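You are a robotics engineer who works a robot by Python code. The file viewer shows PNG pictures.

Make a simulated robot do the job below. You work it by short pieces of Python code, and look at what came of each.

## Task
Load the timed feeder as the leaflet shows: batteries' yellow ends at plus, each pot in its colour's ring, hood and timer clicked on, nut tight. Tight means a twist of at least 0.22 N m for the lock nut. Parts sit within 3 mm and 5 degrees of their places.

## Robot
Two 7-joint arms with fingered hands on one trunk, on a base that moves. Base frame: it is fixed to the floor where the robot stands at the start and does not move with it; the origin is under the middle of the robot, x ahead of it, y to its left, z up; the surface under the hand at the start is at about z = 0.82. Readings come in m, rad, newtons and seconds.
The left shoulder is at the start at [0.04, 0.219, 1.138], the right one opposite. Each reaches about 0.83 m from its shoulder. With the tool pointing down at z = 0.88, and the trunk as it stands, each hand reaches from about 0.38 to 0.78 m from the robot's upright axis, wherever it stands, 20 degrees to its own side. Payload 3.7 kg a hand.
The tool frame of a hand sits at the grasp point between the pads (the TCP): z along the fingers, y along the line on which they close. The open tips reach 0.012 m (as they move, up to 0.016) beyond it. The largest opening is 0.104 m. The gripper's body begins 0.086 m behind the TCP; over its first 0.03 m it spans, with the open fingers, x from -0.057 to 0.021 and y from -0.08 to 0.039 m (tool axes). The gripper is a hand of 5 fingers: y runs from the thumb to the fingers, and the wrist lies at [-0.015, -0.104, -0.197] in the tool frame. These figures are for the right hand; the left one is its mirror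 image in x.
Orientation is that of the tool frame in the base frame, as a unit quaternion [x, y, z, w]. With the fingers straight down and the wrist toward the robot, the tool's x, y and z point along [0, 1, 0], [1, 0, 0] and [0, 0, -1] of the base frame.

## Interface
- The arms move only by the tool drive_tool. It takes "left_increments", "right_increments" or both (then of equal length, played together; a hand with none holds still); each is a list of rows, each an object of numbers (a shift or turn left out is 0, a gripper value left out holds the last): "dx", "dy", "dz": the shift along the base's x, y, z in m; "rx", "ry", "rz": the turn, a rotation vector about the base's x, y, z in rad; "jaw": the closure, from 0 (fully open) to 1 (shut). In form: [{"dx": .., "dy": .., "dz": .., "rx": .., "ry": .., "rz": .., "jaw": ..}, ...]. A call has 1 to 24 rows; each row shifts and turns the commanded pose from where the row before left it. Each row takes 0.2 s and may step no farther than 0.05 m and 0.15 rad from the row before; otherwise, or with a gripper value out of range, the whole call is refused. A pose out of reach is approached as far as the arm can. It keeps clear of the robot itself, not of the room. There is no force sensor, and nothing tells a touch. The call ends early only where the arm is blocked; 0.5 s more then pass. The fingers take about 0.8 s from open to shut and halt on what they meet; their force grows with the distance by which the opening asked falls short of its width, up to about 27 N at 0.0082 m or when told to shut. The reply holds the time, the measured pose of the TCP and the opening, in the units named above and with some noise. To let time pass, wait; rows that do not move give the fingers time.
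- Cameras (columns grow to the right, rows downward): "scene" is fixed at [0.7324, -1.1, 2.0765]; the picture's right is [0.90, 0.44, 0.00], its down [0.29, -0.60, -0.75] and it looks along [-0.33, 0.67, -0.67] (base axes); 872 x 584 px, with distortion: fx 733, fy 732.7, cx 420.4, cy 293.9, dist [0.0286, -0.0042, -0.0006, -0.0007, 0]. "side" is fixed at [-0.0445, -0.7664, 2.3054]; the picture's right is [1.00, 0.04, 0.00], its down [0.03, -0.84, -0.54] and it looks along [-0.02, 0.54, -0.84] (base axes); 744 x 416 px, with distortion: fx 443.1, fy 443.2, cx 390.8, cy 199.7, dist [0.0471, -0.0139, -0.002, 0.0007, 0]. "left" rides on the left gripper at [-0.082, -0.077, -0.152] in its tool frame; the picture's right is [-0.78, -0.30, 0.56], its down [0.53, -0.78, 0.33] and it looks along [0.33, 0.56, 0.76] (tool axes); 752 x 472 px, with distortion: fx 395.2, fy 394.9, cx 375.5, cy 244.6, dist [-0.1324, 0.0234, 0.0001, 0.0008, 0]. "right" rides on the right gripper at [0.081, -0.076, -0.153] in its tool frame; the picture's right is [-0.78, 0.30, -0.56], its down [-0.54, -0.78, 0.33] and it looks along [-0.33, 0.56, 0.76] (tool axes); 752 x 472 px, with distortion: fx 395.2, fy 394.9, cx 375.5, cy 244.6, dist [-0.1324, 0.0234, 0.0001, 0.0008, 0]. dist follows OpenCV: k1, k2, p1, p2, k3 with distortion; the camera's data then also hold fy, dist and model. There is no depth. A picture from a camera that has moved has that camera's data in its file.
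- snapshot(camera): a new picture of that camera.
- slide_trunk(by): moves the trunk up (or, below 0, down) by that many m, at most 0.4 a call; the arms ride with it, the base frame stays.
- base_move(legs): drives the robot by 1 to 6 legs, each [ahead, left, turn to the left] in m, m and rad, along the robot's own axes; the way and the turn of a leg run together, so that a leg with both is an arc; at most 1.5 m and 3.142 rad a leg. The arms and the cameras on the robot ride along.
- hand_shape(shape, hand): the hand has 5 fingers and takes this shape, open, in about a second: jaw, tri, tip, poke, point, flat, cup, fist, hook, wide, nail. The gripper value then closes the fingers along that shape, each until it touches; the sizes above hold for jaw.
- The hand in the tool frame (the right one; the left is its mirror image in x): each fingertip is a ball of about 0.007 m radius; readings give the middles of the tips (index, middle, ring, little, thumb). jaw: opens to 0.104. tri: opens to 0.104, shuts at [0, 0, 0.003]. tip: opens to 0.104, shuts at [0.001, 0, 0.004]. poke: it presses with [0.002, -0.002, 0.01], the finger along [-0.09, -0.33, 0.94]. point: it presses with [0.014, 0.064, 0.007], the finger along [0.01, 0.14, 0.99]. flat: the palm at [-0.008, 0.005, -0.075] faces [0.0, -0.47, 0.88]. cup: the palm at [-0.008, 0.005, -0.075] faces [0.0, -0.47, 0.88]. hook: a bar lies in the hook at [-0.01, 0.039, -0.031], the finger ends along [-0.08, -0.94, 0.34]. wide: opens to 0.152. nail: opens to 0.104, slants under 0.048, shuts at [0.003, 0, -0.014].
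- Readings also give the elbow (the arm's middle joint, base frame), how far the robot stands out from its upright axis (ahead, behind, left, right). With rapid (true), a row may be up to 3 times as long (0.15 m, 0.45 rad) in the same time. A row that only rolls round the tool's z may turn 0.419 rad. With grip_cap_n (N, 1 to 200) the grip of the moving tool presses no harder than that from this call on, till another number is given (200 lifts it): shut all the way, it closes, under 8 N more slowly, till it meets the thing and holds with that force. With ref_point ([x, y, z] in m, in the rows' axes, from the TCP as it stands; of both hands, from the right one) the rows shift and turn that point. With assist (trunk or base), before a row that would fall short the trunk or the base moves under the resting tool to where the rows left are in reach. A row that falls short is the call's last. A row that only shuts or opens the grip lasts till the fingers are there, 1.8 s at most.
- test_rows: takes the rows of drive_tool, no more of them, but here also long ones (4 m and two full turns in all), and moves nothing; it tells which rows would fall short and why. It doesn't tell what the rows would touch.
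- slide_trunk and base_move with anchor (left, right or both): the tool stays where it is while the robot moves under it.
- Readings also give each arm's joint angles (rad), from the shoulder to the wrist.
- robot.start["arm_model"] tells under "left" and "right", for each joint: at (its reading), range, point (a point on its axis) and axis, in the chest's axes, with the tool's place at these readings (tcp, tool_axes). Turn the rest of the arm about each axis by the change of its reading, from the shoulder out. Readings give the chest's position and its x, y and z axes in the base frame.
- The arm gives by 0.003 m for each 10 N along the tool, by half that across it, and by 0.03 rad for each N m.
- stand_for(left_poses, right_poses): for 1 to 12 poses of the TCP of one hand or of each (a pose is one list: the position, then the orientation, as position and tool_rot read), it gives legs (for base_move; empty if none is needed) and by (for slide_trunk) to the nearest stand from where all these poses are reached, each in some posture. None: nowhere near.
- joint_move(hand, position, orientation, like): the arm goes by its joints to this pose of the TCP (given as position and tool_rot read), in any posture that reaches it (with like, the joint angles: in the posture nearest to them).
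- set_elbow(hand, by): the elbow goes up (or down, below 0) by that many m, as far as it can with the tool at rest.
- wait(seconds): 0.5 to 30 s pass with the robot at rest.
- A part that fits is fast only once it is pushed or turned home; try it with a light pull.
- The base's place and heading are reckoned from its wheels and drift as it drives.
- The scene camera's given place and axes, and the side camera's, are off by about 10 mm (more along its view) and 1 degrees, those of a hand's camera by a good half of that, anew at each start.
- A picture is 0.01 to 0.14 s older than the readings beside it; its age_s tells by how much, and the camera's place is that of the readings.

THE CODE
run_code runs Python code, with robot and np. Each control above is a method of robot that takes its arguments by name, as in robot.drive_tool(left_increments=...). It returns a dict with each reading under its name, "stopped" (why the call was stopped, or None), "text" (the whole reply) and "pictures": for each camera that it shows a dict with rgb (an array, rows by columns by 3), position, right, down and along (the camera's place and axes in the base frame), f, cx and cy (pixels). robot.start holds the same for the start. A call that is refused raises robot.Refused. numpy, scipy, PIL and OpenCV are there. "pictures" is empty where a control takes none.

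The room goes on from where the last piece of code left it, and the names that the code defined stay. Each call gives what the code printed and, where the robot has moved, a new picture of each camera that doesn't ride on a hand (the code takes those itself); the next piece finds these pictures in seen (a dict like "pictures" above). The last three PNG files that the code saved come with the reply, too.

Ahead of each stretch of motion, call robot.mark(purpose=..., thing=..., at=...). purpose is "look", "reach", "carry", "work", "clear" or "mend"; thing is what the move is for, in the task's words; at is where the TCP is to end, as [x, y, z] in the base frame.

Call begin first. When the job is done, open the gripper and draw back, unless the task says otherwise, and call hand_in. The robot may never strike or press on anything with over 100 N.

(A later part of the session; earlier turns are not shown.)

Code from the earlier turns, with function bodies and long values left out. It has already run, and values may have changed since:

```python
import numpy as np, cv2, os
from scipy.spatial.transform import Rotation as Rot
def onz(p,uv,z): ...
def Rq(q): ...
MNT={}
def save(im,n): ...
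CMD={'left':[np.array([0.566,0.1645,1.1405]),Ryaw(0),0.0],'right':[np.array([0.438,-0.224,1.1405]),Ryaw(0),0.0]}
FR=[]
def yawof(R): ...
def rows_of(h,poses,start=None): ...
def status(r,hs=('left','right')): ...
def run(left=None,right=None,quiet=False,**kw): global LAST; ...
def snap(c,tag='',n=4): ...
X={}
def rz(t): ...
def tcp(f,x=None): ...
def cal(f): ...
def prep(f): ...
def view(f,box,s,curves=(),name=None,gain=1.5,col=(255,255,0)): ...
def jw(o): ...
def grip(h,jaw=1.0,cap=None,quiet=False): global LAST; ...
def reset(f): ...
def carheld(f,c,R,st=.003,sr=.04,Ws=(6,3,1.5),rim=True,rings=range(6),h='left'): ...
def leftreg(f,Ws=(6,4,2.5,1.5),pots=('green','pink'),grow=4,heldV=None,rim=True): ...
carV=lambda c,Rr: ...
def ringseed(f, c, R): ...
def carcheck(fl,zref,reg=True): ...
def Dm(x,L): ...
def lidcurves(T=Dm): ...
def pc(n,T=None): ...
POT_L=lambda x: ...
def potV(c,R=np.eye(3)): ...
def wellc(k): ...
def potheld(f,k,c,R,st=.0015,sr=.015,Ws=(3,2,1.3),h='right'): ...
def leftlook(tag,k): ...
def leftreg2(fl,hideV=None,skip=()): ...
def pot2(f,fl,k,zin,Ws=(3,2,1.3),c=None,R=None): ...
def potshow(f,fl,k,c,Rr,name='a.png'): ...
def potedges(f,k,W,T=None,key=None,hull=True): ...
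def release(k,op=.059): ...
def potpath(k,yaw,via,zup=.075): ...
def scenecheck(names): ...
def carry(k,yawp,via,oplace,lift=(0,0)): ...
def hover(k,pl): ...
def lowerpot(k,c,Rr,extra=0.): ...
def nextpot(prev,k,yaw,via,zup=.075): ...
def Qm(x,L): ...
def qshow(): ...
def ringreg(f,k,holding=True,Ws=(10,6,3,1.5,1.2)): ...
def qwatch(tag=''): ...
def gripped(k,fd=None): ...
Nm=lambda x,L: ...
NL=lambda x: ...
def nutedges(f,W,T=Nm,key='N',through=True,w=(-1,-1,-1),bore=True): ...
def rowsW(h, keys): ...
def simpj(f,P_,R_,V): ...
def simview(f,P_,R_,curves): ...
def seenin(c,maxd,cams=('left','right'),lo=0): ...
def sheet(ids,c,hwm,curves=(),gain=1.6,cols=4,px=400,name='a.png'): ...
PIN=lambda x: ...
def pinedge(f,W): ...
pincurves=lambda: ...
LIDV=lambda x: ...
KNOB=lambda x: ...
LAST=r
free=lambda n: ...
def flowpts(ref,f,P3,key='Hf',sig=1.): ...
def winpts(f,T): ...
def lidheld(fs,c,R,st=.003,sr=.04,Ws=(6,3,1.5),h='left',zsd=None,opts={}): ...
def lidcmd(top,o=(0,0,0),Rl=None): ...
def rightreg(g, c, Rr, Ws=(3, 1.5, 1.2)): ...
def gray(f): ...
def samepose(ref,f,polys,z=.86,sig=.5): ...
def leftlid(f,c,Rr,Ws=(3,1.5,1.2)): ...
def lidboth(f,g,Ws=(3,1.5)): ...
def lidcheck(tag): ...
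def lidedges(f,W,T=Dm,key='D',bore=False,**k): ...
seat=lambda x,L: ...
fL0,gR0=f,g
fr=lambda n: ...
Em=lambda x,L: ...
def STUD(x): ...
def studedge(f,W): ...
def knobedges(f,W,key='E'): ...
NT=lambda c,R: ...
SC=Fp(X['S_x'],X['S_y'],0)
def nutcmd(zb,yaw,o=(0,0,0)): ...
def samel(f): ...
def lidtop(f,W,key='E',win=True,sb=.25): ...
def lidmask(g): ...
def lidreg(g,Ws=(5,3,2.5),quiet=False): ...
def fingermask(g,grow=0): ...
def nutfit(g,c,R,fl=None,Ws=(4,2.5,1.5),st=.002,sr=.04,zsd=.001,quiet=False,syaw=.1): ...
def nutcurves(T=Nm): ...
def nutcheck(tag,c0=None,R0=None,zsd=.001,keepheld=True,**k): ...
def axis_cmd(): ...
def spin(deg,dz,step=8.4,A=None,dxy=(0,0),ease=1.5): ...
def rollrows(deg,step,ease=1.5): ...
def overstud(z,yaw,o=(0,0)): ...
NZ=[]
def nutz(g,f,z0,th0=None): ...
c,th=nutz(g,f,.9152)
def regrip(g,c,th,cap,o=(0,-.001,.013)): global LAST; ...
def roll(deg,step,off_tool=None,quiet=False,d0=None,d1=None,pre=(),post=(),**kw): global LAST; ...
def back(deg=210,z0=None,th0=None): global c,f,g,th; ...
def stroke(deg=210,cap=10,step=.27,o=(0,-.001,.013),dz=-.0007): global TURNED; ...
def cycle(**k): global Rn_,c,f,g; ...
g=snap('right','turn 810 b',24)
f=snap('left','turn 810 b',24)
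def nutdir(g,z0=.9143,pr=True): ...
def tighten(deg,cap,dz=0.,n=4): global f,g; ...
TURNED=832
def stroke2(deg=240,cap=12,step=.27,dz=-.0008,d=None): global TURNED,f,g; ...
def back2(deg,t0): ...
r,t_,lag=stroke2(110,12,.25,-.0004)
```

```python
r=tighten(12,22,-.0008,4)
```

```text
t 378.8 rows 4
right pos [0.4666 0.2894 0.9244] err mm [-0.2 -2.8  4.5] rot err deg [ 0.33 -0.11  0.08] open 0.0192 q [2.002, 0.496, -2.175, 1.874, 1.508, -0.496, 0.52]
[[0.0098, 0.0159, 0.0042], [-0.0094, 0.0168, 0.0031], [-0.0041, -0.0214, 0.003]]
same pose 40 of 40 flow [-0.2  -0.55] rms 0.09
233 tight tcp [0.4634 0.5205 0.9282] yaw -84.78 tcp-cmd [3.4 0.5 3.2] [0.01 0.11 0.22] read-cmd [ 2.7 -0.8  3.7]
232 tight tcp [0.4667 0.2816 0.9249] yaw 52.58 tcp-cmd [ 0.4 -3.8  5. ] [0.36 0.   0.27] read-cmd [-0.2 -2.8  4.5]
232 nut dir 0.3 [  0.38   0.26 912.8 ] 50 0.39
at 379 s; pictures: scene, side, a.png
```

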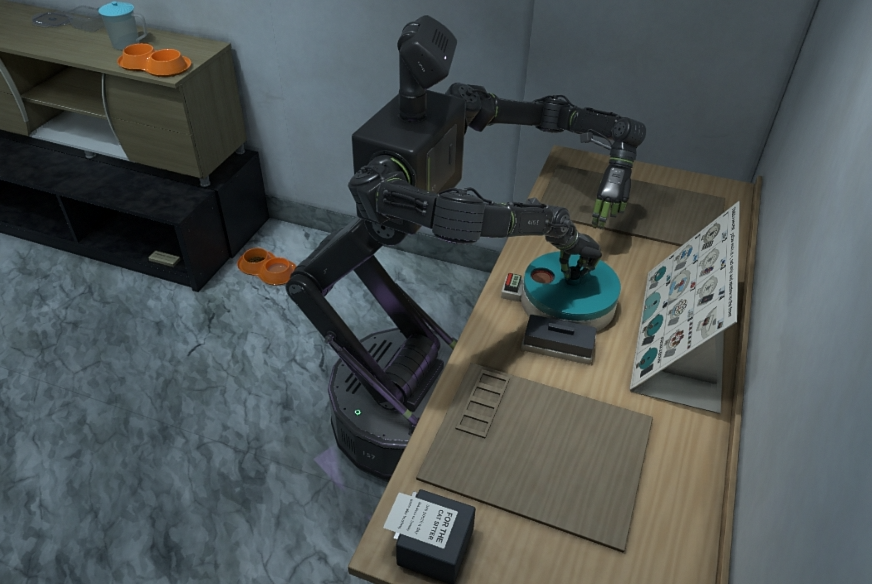

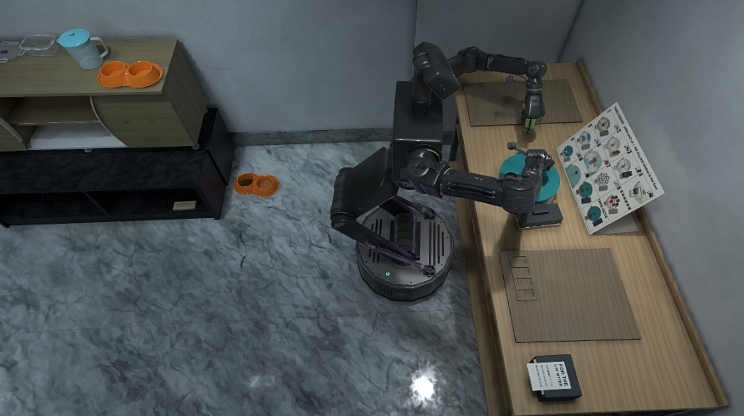

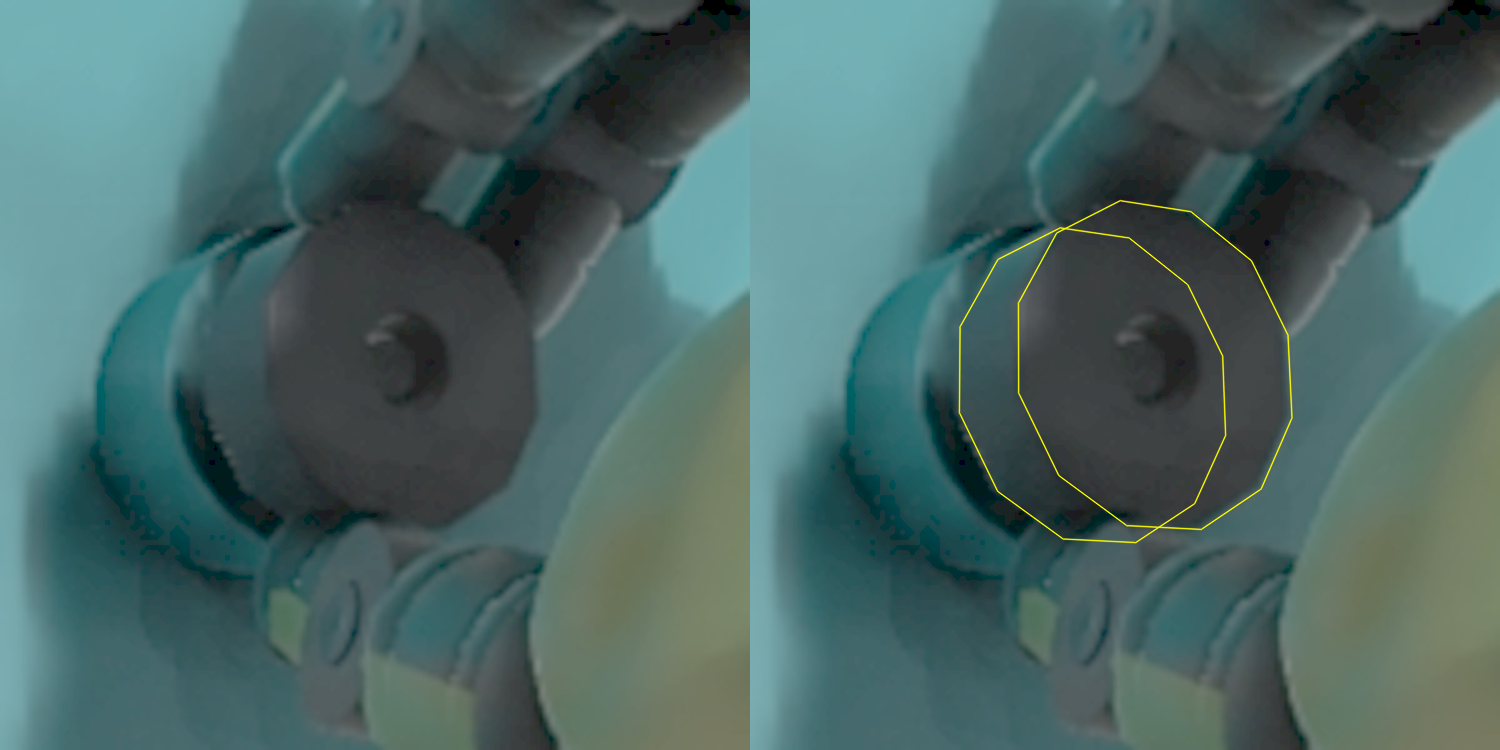

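```python
r=tighten(15,27,0,4)
```

```text
t 380.1 rows 4
right pos [0.4672 0.2875 0.9231] err mm [ 0.2 -4.5  3.2] rot err deg [ 0.41 -0.2   0.42] open 0.0176 q [2.011, 0.469, -2.161, 1.941, 1.201, -0.635, 1.047]
[[0.0098, 0.0159, 0.0042], [-0.0094, 0.0157, 0.0029], [-0.0037, -0.0207, 0.0033]]
same pose 40 of 40 flow [-0.06 -0.37] rms 0.07
235 tight tcp [0.4632 0.5205 0.9283] yaw -84.78 tcp-cmd [3.2 0.5 3.3] [0.   0.1  0.22] read-cmd [ 2.4 -0.8  3.9]
234 tight tcp [0.4669 0.2809 0.9245] yaw 37.73 tcp-cmd [ 0.4 -4.4  4.5] [ 0.39 -0.12  0.42] read-cmd [ 0.2 -4.5  3.2]
234 nut dir 17.0 [  0.21   0.19 912.46] 42 0.33
at 380 s; pictures: scene, side, a.png
```

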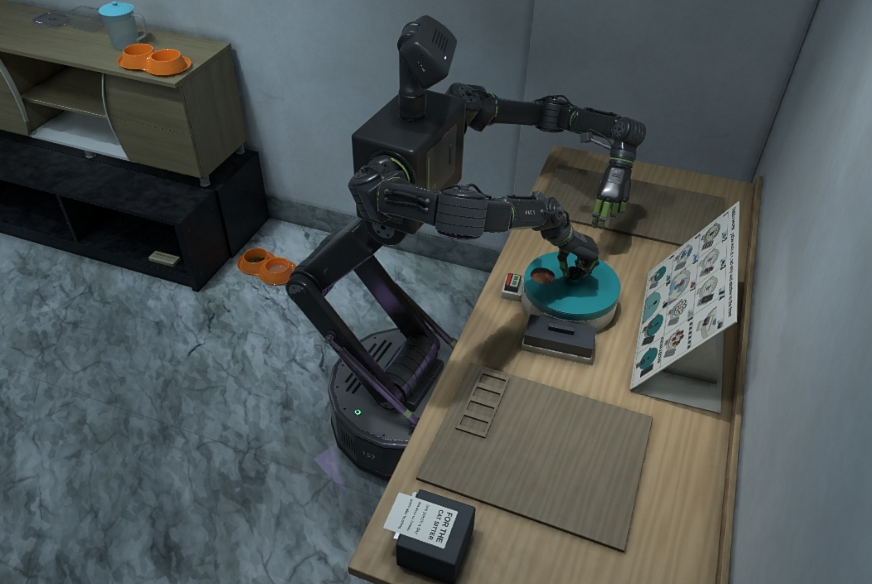

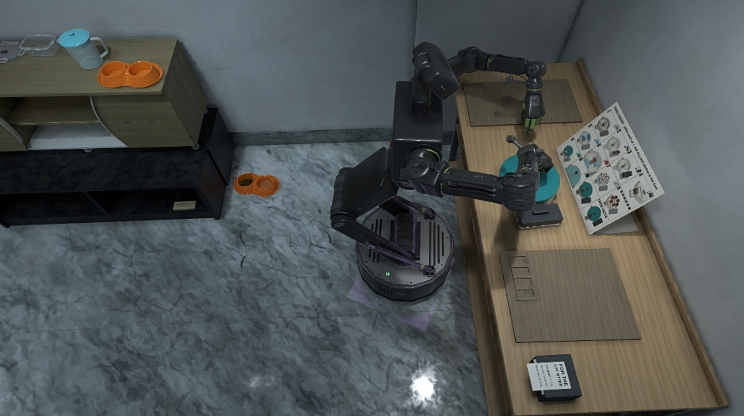

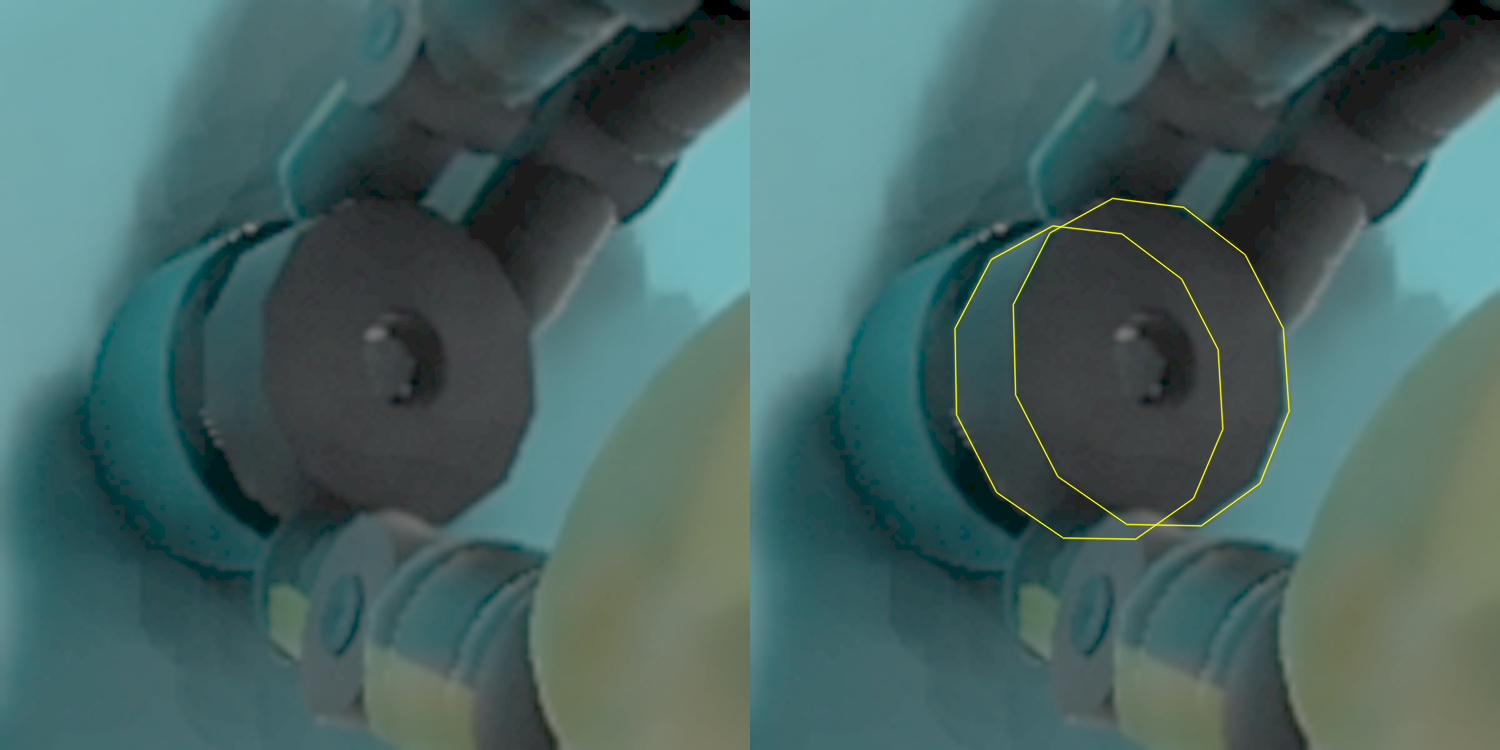

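```python
r=tighten(20,27,0,5)
```

```text
t 381.5 rows 5
right pos [0.4666 0.2877 0.9232] err mm [-0.5 -4.   3.3] rot err deg [ 0.09 -0.07  0.25] open 0.0149 q [1.991, 0.401, -2.114, 1.981, 1.066, -0.913, 1.508]
[[0.0184, 0.0129, 0.0033], [-0.0091, 0.015, 0.0022], [-0.0034, -0.0204, 0.0015]]
same pose 37 of 40 flow [-0.19 -0.27] rms 0.06
237 tight tcp [0.4627 0.5205 0.9287] yaw -84.75 tcp-cmd [2.7 0.5 3.7] [0.02 0.15 0.25] read-cmd [ 2.2 -0.7  3.8]
236 tight tcp [0.4671 0.2777 0.9242] yaw 17.55 tcp-cmd [ 0.5 -7.3  4.3] [ 0.14 -0.04  0.25] read-cmd [-0.5 -4.   3.3]
236 nut dir 16.3 [  0.16   0.28 912.67] 29 0.17
at 382 s; pictures: scene, side, a.png
```

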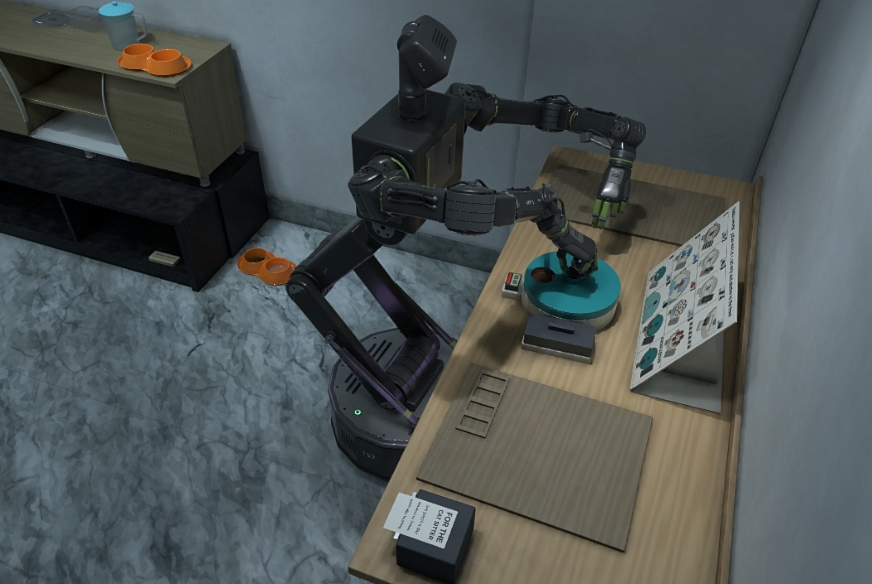

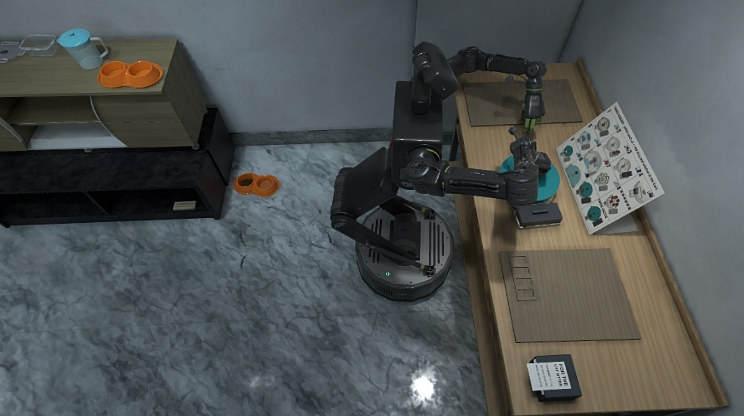

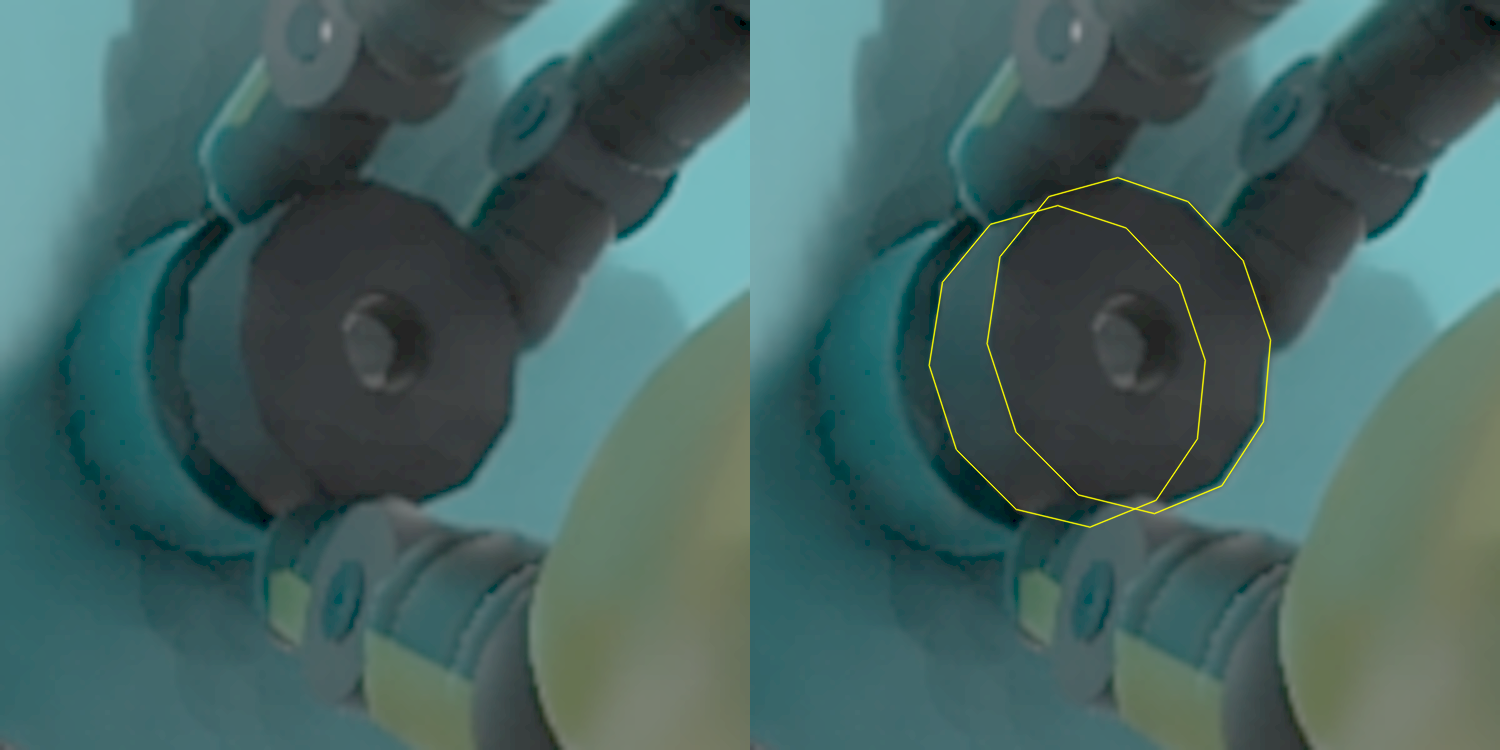

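```python
def feedshift(f,ref=None):
    ref=fL0 if ref is None else ref
    reset(f);samepose(ref,f,[[(0,0),(230,0),(230,180),(0,260)],[(460,110),(750,110),(750,470),(520,470)]],z=.87)
    nrm=lambda g:np.clip((g.astype(np.float32)-cv2.GaussianBlur(g.astype(np.float32),(0,0),4))/(cv2.GaussianBlur(g.astype(np.float32),(0,0),4)+10)*250+128,0,255).astype(np.uint8)
    u0=np.array([[487,38],[484,50],[526,13],[516,16],[491,68],[402,178],[405,202],[427,186],[436,229],[454,215],[481,8],[408,16],[385,55]],np.float32);zz=[.868,.862,.862,.868,.828,.884,.8745,.8745,.828,.828,.88,.886,.886]
    P3=np.array([onz(cal(ref),u[None],z)[0] for u,z in zip(u0,zz)])
    u1,st,er=cv2.calcOpticalFlowPyrLK(nrm(gray(ref)),nrm(gray(f)),u0[:,None],None,winSize=(13,13),maxLevel=1);u1=u1[:,0]
    P1=np.array([onz(cal(f),u[None],z)[0] for u,z in zip(u1,zz)]);d=(P1-P3)[:,:2];q=(P3-SC)[:,:2]
    A=np.zeros((2*len(q),3));A[0::2,0]=1;A[1::2,1]=1;A[0::2,2]=-q[:,1];A[1::2,2]=q[:,0];w=np.ones(len(A))
    for i in range(6): s=np.linalg.lstsq(A*w[:,None],d.ravel()*w,rcond=None)[0];e=A@s-d.ravel();w=1/np.sqrt(1+(e/.0003)**2)
    print('feeder shift mm',np.round(s[:2]*1e3,2),'turn deg',round(np.degrees(s[2]),2),'res',np.round(np.median(np.abs(e))*1e3,2));return s
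for i in (229,231,233,235,237): s=feedshift(FR[i])
a=view(fL0,(250,0,550,260),3,[]);b=view(FR[237],(250,0,550,260),3,[]);save(np.hstack([a,b]),'a.png')
for i in range(188,238):
    q=FR[i]
    if q['cam']=='right':
        R_=q['cmd']['right'][1];e=np.degrees(Rot.from_matrix(Rq(q['read']['right_tool_rot'])@R_.T).as_rotvec()[2]);prep(q)
        Ra=q['R0'].T@MNT['right'][0];e2=np.degrees(Rot.from_matrix(Ra@R_.T).as_rotvec()[2])
        print(i,q['tag'],'yaw %.0f'%yawof(R_),'read lag %.2f cam lag %.2f'%(e,e2),q['read']['right_opening'])
```

```text
same pose 40 of 40 flow [-0.32 -0.65] rms 0.07
229 back 1072 tcp [0.4629 0.5208 0.9284] yaw -84.76 tcp-cmd [2.9 0.8 3.4] [0.02 0.15 0.24] read-cmd [ 2.5 -0.6  3.7]
feeder shift mm [-0.36 -0.81] turn deg -0.22 res 0.25
same pose 40 of 40 flow [-0.14 -0.46] rms 0.08
231 turn 1182 tcp [0.4632 0.5204 0.9285] yaw -84.76 tcp-cmd [3.2 0.4 3.5] [0.   0.16 0.24] read-cmd [ 2.8 -0.7  3.7]
feeder shift mm [-0.28 -0.72] turn deg -0.12 res 0.26
same pose 40 of 40 flow [-0.21 -0.56] rms 0.08
233 tight tcp [0.4631 0.5205 0.9285] yaw -84.75 tcp-cmd [3.1 0.5 3.5] [0.03 0.15 0.25] read-cmd [ 2.7 -0.8  3.7]
feeder shift mm [ 0.05 -0.54] turn deg -0.08 res 0.29
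same pose 40 of 40 flow [-0.08 -0.37] rms 0.07
235 tight tcp [0.4629 0.5205 0.9287] yaw -84.74 tcp-cmd [2.9 0.5 3.7] [0.02 0.15 0.26] read-cmd [ 2.4 -0.8  3.9]
feeder shift mm [ 0.03 -0.48] turn deg 0.02 res 0.31
same pose 40 of 40 flow [-0.2  -0.28] rms 0.06
237 tight tcp [0.4627 0.5205 0.9287] yaw -84.75 tcp-cmd [2.7 0.5 3.7] [0.02 0.15 0.25] read-cmd [ 2.2 -0.7  3.8]
feeder shift mm [-0.48  1.55] turn deg -0.6 res 0.48
188 nut hover yaw 135 read lag -0.40 cam lag -0.39 0.0133
190 nut on tip yaw 135 read lag -0.35 cam lag -0.41 0.0134
193 nut on tip yaw 135 read lag -0.35 cam lag -0.41 0.0134
194 nut centred yaw 135 read lag -0.25 cam lag -0.36 0.0134
196 nut lower yaw 135 read lag -0.35 cam lag -0.38 0.0133
198 nut lower 2 yaw 135 read lag -0.35 cam lag -0.40 0.0133
200 turn 90 yaw 45 read lag -0.09 cam lag -0.16 0.0134
202 turn 180 yaw -45 read lag -0.40 cam lag -0.31 0.0134
204 open 1 yaw -45 read lag -0.50 cam lag -0.44 0.0337
206 back 1 yaw 165 read lag -0.28 cam lag -0.32 0.0528
208 turn 390 yaw -46 read lag -0.35 cam lag -0.32 0.0219
210 back 390 yaw 164 read lag -0.16 cam lag -0.37 0.0503
212 turn 600 yaw -46 read lag -0.61 cam lag -0.50 0.0244
214 back 600 yaw 164 read lag -0.25 cam lag -0.30 0.0507
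216 turn 810 yaw -45 read lag -0.04 cam lag -0.08 0.0266
218 turn 810 b yaw -45 read lag -0.04 cam lag -0.08 0.0266
220 tight yaw -57 read lag -0.01 cam lag -0.04 0.0225
222 tight yaw -79 read lag 0.23 cam lag 0.15 0.0224
224 back 832 yaw 172 read lag -0.34 cam lag -0.24 0.0509
226 turn 1072 yaw -68 read lag -0.32 cam lag -0.25 0.0233
228 back 1072 yaw 174 read lag -0.47 cam lag -0.45 0.05
230 turn 1182 yaw 64 read lag -0.02 cam lag 0.15 0.0236
232 tight yaw 52 read lag 0.08 cam lag -0.01 0.0192
234 tight yaw 37 read lag 0.42 cam lag 0.43 0.0176
236 tight yaw 17 read lag 0.25 cam lag 0.23 0.0149
at 382 s; pictures: a.png
```

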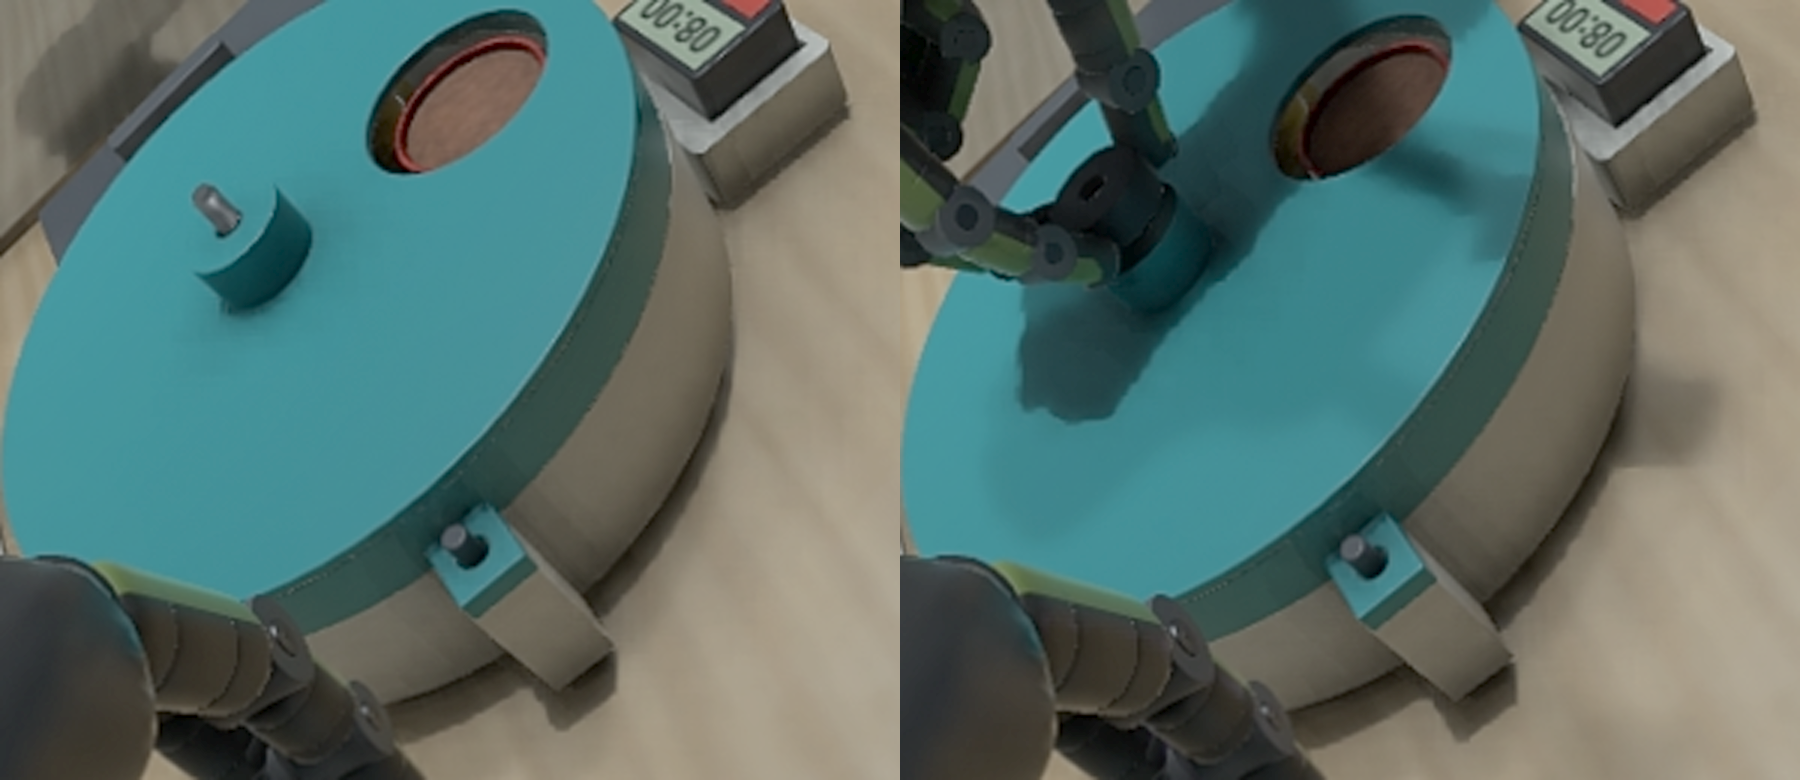

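```python
gA=snap('right','loaded',16);prep(gA);rA=LAST
robot.mark(purpose='clear',thing='lock nut',at=[float(v) for v in CMD['right'][0]])
r=grip('right',jw(.052))
gB=snap('right','released',16);prep(gB);f=snap('left','released',8);prep(f)
def camturn(gA,gB,polys,show='a.png'):
    nrm=lambda g:np.clip((g.astype(np.float32)-cv2.GaussianBlur(g.astype(np.float32),(0,0),5))/(cv2.GaussianBlur(g.astype(np.float32),(0,0),5)+10)*250+128,0,255).astype(np.uint8)
    m=np.zeros(gA['rgb'].shape[:2],np.uint8)
    for p_ in polys: cv2.fillPoly(m,[np.array(p_,np.int32)],1)
    u0=cv2.goodFeaturesToTrack(gray(gA),150,.01,8,mask=m);u1,st,er=cv2.calcOpticalFlowPyrLK(nrm(gray(gA)),nrm(gray(gB)),u0,None,winSize=(15,15),maxLevel=2)
    return u0[:,0],u1[:,0],st.ravel()>0
view(gA,(0,0,752,472),2,[],'a.png')
for q in(rA,r): print(np.round(np.degrees(Rot.from_matrix(Rq(q['right_tool_rot'])@CMD['right'][1].T).as_rotvec()),2),np.round((np.array(q['right_position'])-CMD['right'][0])*1e3,1))
for q in(gA,gB): print(np.round(np.degrees(Rot.from_matrix(q['R0'].T@MNT['right'][0]@CMD['right'][1].T).as_rotvec()),2))
a=view(gA,(280,240,450,410),4,[],gain=2.3);b=view(gB,(280,240,450,410),4,[],gain=2.3);save(np.hstack([a,b]),'b.png')
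```

```text
right pos [0.4679 0.2909 0.9244] err mm [ 0.8 -0.8  4.5] rot err deg [ 0.23  0.12 -0.23] open 0.0526 q [1.99, 0.396, -2.11, 1.977, 1.068, -0.92, 1.518]
tips [0.009, 0.0343, 0.0042] [-0.0078, 0.0346, 0.0041] [-0.0008, -0.0344, 0.0038]
[ 0.09 -0.07  0.25] [-0.5 -4.   3.3]
[ 0.23  0.12 -0.23] [ 0.8 -0.8  4.5]
[ 0.13 -0.05  0.23]
[ 0.14  0.17 -0.32]
at 383 s; pictures: scene, side, a.png, b.png
```

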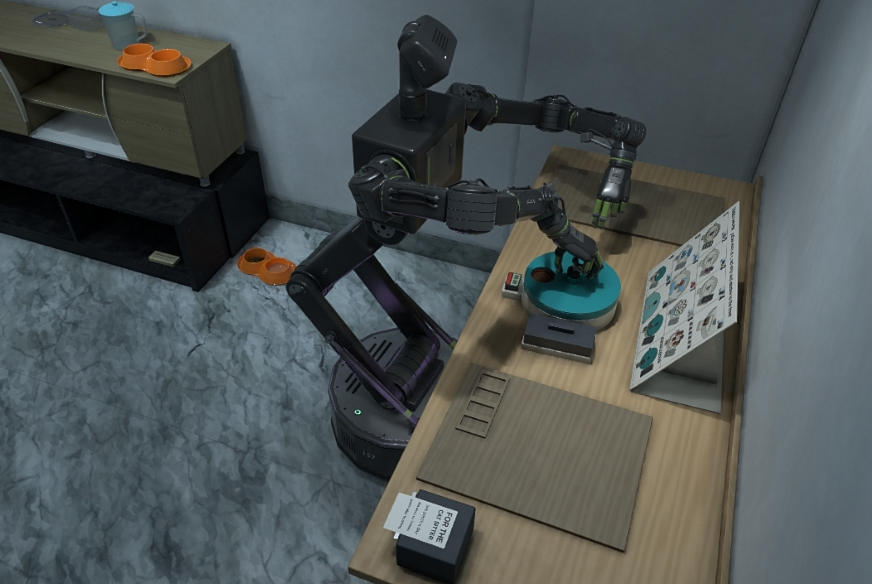

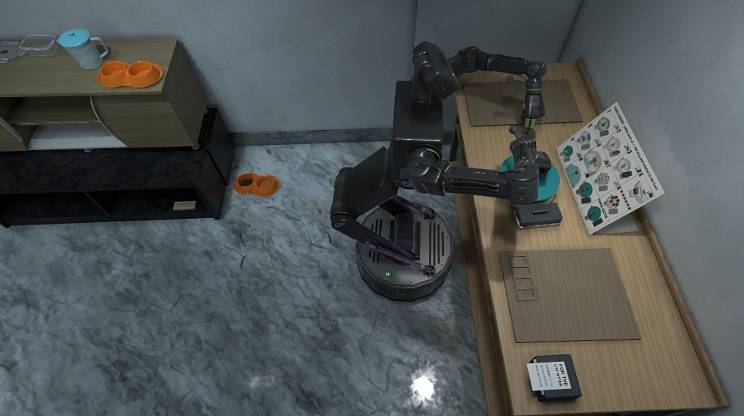

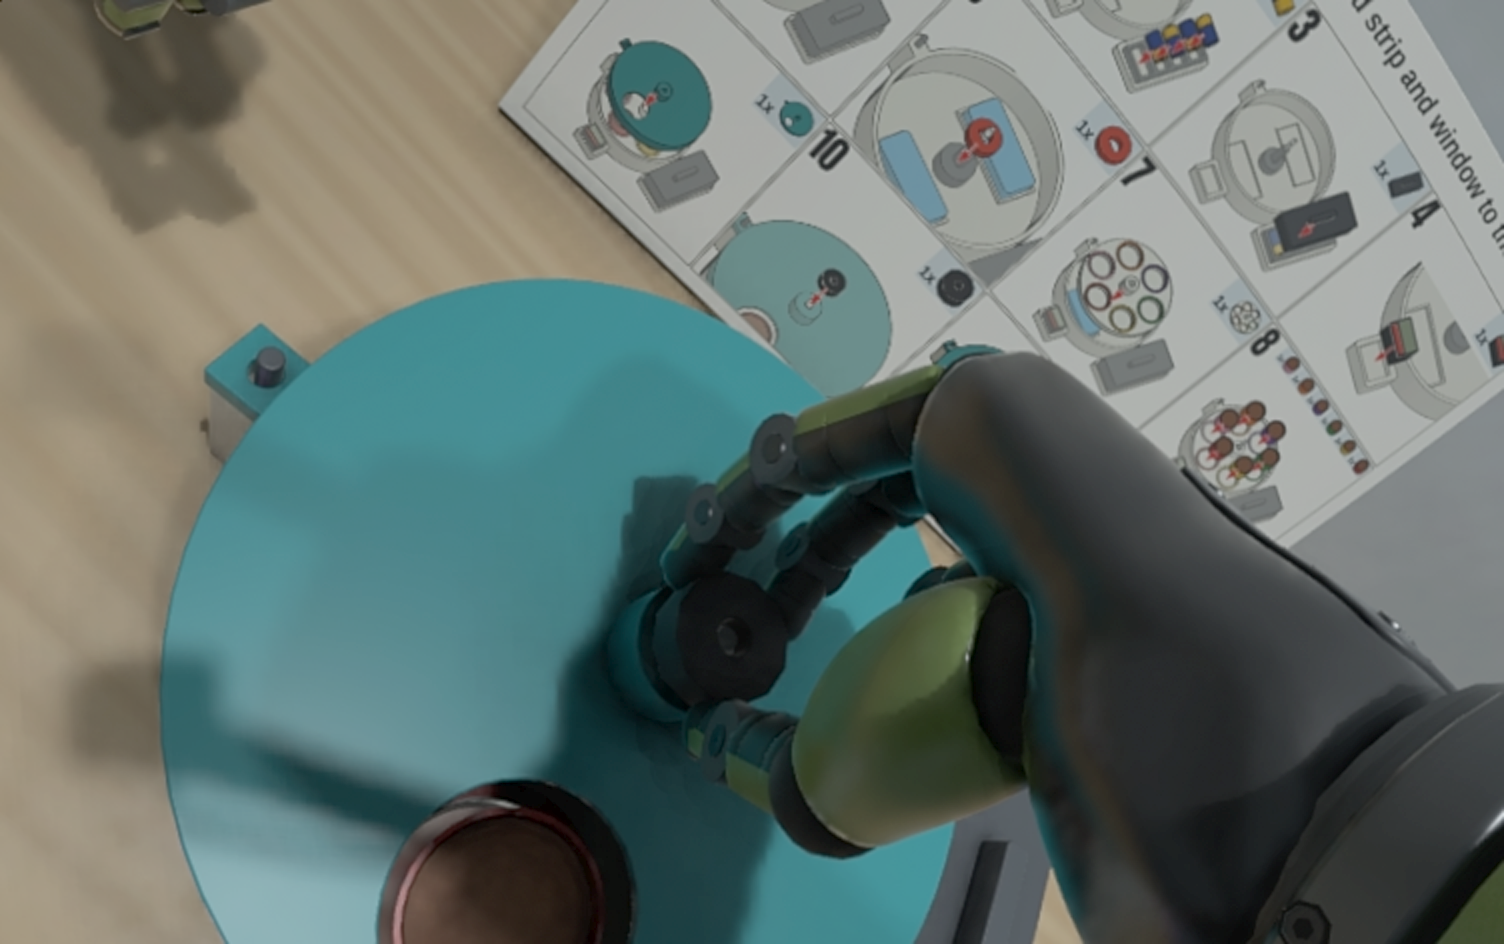

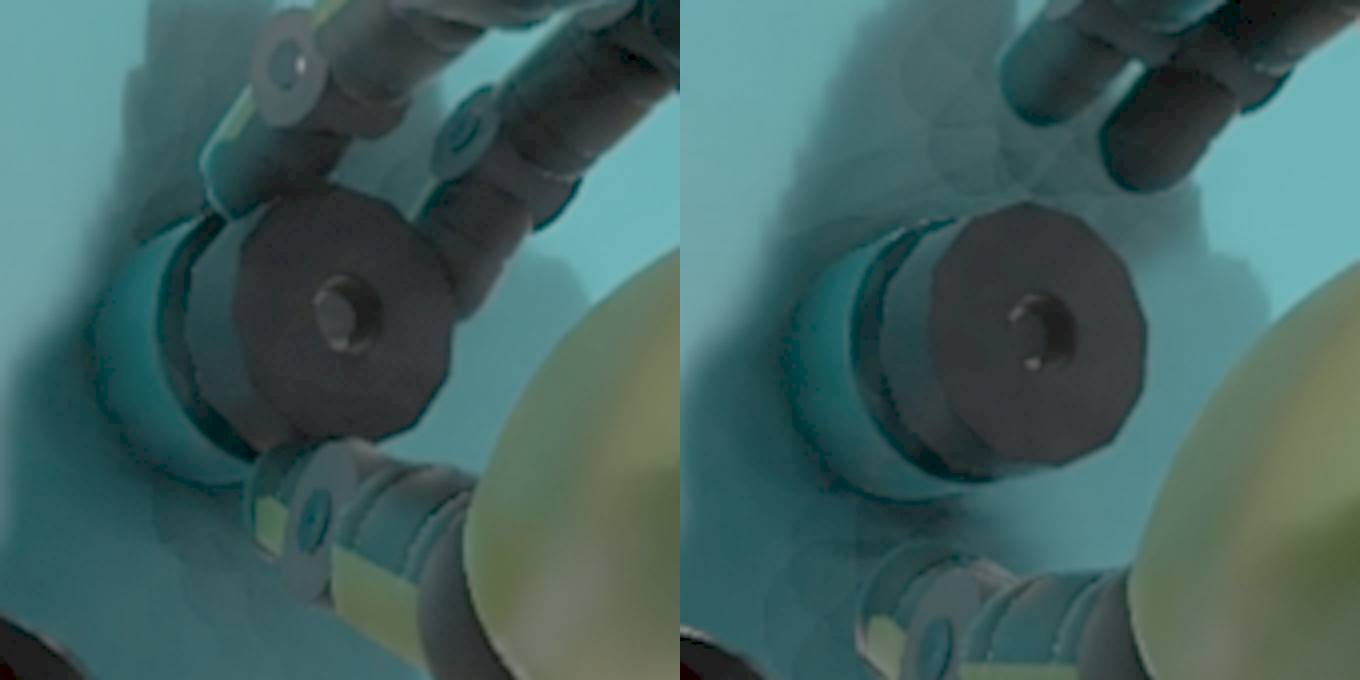

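```python
g=gB;lidreg(g,quiet=True);th,cc,RR=nutdir(g,.9126)
pt,Rt=tcp(g);y=yawof(Rt);dy=(th+15-y)%30
if dy<5: dy+=30
Rg_=rz(np.radians(dy))@Rt;o=np.array([.002,-.001,.0128]);d=rz(X['s2_2']).T@(np.array([cc[0],cc[1],.9126])-Rg_@o-pt);print('turn',dy,'shift',d*1e3)
p0,R0,j=CMD['right'];robot.mark(purpose='work',thing='lock nut',at=[float(v) for v in p0+d])
rows=rows_of('right',[(p0+d*s,rz(np.radians(dy*s))@R0,j) for s in(.3,.75,1.)])+[{'jaw':1.0}]
r=robot.drive_tool(right_increments=rows,grip_cap_n=27);LAST=r;CMD['right']=[p0+d,rz(np.radians(dy))@R0,1.0];status(r,['right']);print([r['right_fingertips'][k] for k in(0,1,4)])
g=snap('right','regrip',16);f=snap('left','regrip',8);prep(g);prep(f);lidreg(g,quiet=True);t,cc,RR=nutdir(g,.9126);pt,Rt=tcp(g);print('in tool',np.round(Rt.T@(cc-pt)*1e3,1))
print(np.round(np.degrees(Rot.from_matrix(g['R0'].T@MNT['right'][0]@CMD['right'][1].T).as_rotvec()),2))
view(g,(290,250,440,400),5,[],'a.png',gain=2.5);None
```

```text
239 released tcp [0.4675 0.2803 0.9243] yaw 17.04 tcp-cmd [ 0.9 -4.7  4.3] [ 0.15  0.12 -0.26] read-cmd [ 0.8 -0.8  4.5]
239 nut dir 16.4 [  0.19   0.23 912.92] 89 0.28
turn 14.315181428188112 shift [-0.0788 -0.0208  1.1195]
right pos [0.4677 0.291  0.9261] err mm [ 0.7 -0.7  5. ] rot err deg [ 0.1  -0.06 -0.51] open 0.0245 q [2.0, 0.449, -2.143, 1.96, 1.122, -0.73, 1.229]
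[[0.0091, 0.0184, 0.0039], [-0.0088, 0.0158, 0.0041], [-0.0005, -0.0218, 0.0023]]
241 regrip tcp [0.4678 0.2802 0.9258] yaw 31.04 tcp-cmd [ 1.3 -4.7  4.7] [ 0.13 -0.06 -0.58] read-cmd [ 0.7 -0.7  5. ]
241 nut dir 14.9 [  1.12  -0.42 911.71] 54 0.38
in tool [ 1.2 -0.9 14.1]
[ 0.16 -0.08 -0.65]
at 386 s; pictures: scene, side, a.png
```

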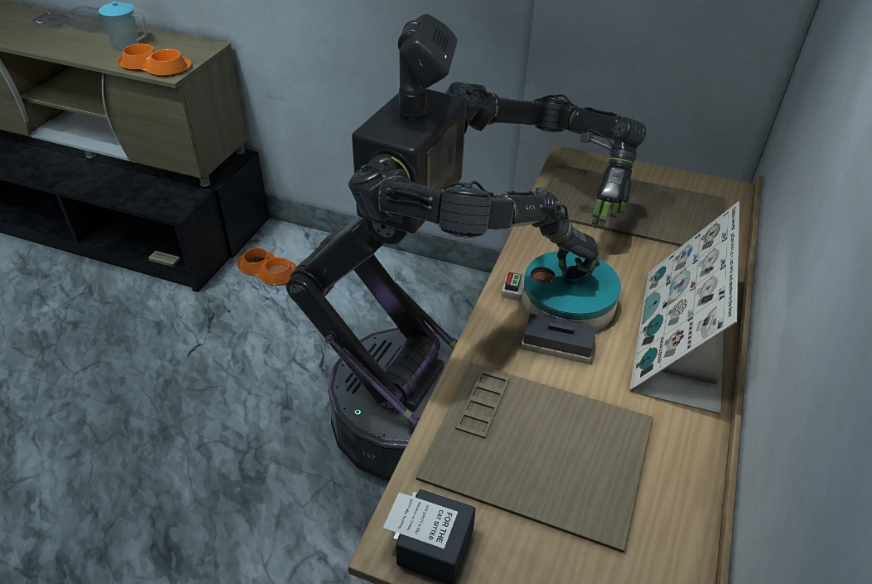

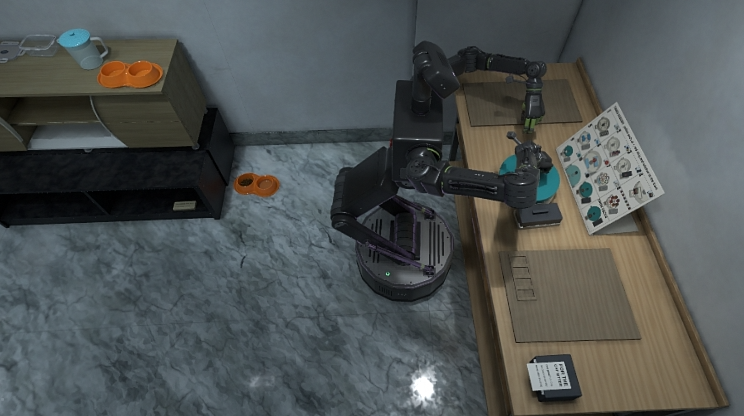

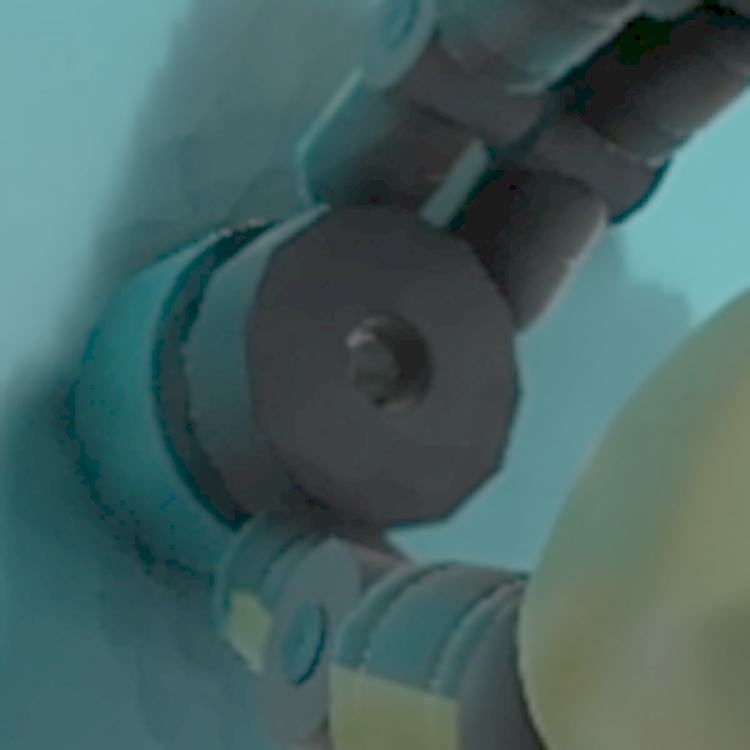

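```python
def tighten2(deg,dz=0.,n=4,o=(.002,-.001,0)):
    global g,f
    p0,R0,j=CMD['right'];robot.mark(purpose='work',thing='lock nut',at=[float(v) for v in p0+[0,0,dz]])
    A=p0+R0@np.array(o);pl=[]
    for s in np.linspace(0,1,n+1)[1:]:
        D=rz(np.radians(-deg*s));pl.append((A+D@(p0-A)+[0,0,dz*min(1,s*3)],D@R0,1.0))
    r=run(right=pl);ft=r['right_fingertips'];print([ft[k] for k in(0,1,4)])
    g=snap('right','tight',16);f=snap('left','tight',8);prep(f);prep(g);feedshift(f);lidreg(g,quiet=True);t,cc,RR=nutdir(g,.9126)
    print('cam lag',np.round(np.degrees(Rot.from_matrix(g['R0'].T@MNT['right'][0]@CMD['right'][1].T).as_rotvec()),2))
    a=view(g,(290,250,440,400),5,[],gain=2.5);b=view(g,(290,250,440,400),5,nutcurves(NT(cc,RR))[:2],gain=2.5);save(np.hstack([a,b]),'a.png')
    return r
r=tighten2(14,-.0018)
```

```text
t 386.7 rows 4
right pos [0.4672 0.2912 0.9258] err mm [ 0.5 -0.1  6.5] rot err deg [ 0.35 -0.11 -0.38] open 0.0189 q [1.981, 0.403, -2.103, 1.983, 1.052, -0.923, 1.52]
[[0.0099, 0.0159, 0.0041], [-0.0071, 0.0162, 0.0039], [-0.0039, -0.0209, 0.0017]]
same pose 40 of 40 flow [ 0.08 -0.94] rms 0.07
244 tight tcp [0.4632 0.5216 0.9279] yaw -84.81 tcp-cmd [3.2 1.6 2.9] [-0.12  0.13  0.19] read-cmd [3.6 0.3 2.6]
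feeder shift mm [0.03 2.47] turn deg -0.44 res 0.31
243 tight tcp [0.4672 0.2803 0.9254] yaw 17.31 tcp-cmd [ 1.  -4.2  6.1] [ 0.31 -0.12 -0.31] read-cmd [ 0.5 -0.1  6.5]
243 nut dir 15.4 [  0.54  -0.14 912.43] 40 0.39
cam lag [ 0.32 -0.13 -0.25]
at 387 s; pictures: scene, side, a.png
```

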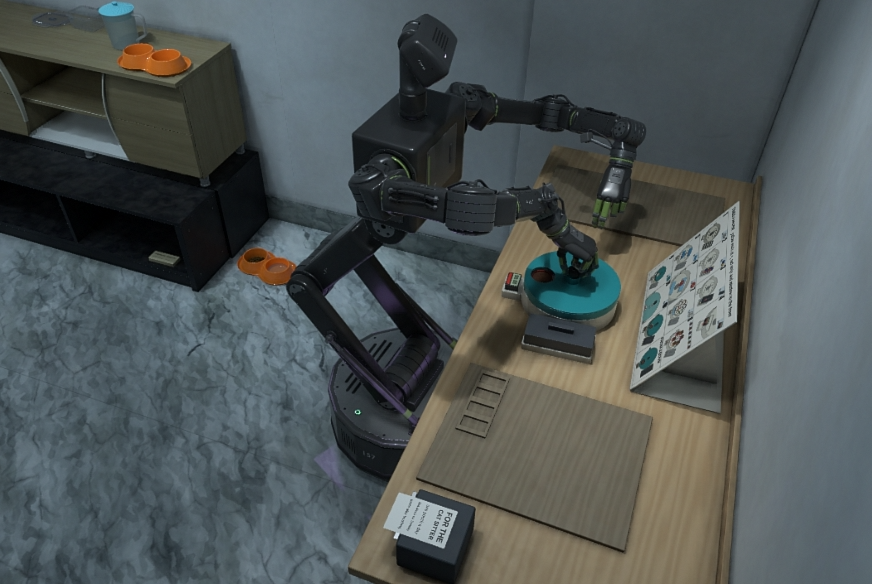

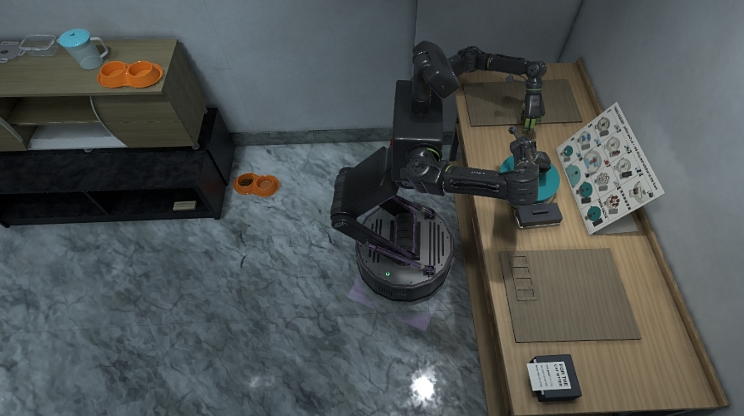

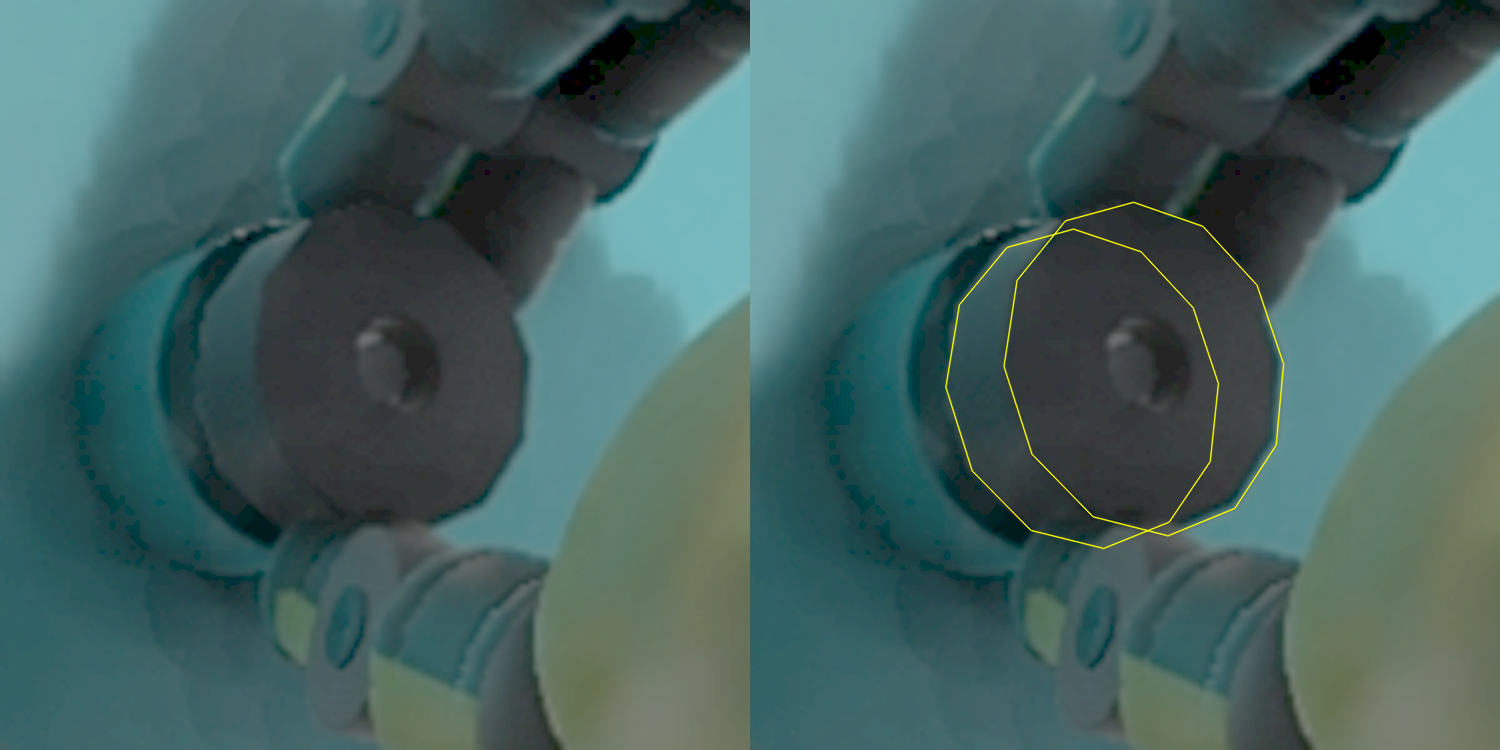

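```python
r=tighten2(10,0,3)
```

```text
t 387.9 rows 3
right pos [0.4656 0.2891 0.9256] err mm [-0.8 -1.9  6.3] rot err deg [ 0.18 -0.31  0.24] open 0.0187 q [1.984, 0.356, -2.093, 1.983, 1.061, -1.044, 1.689]
[[0.0099, 0.0174, 0.0035], [-0.0065, 0.0167, 0.0044], [-0.0049, -0.0198, 0.0021]]
same pose 40 of 40 flow [ 0.21 -0.78] rms 0.07
246 tight tcp [0.4636 0.5212 0.928 ] yaw -84.82 tcp-cmd [3.6 1.2 3. ] [-0.09  0.11  0.18] read-cmd [ 3.8 -0.2  2.7]
feeder shift mm [0.05 2.42] turn deg -0.45 res 0.27
245 tight tcp [0.4671 0.2787 0.9248] yaw 7.83 tcp-cmd [ 1.2 -5.6  5.6] [ 0.23 -0.27  0.21] read-cmd [-0.8 -1.9  6.3]
245 nut dir 16.4 [  0.32   0.13 912.4 ] 32 0.34
cam lag [ 0.2  -0.31  0.19]
at 388 s; pictures: scene, side, a.png
```

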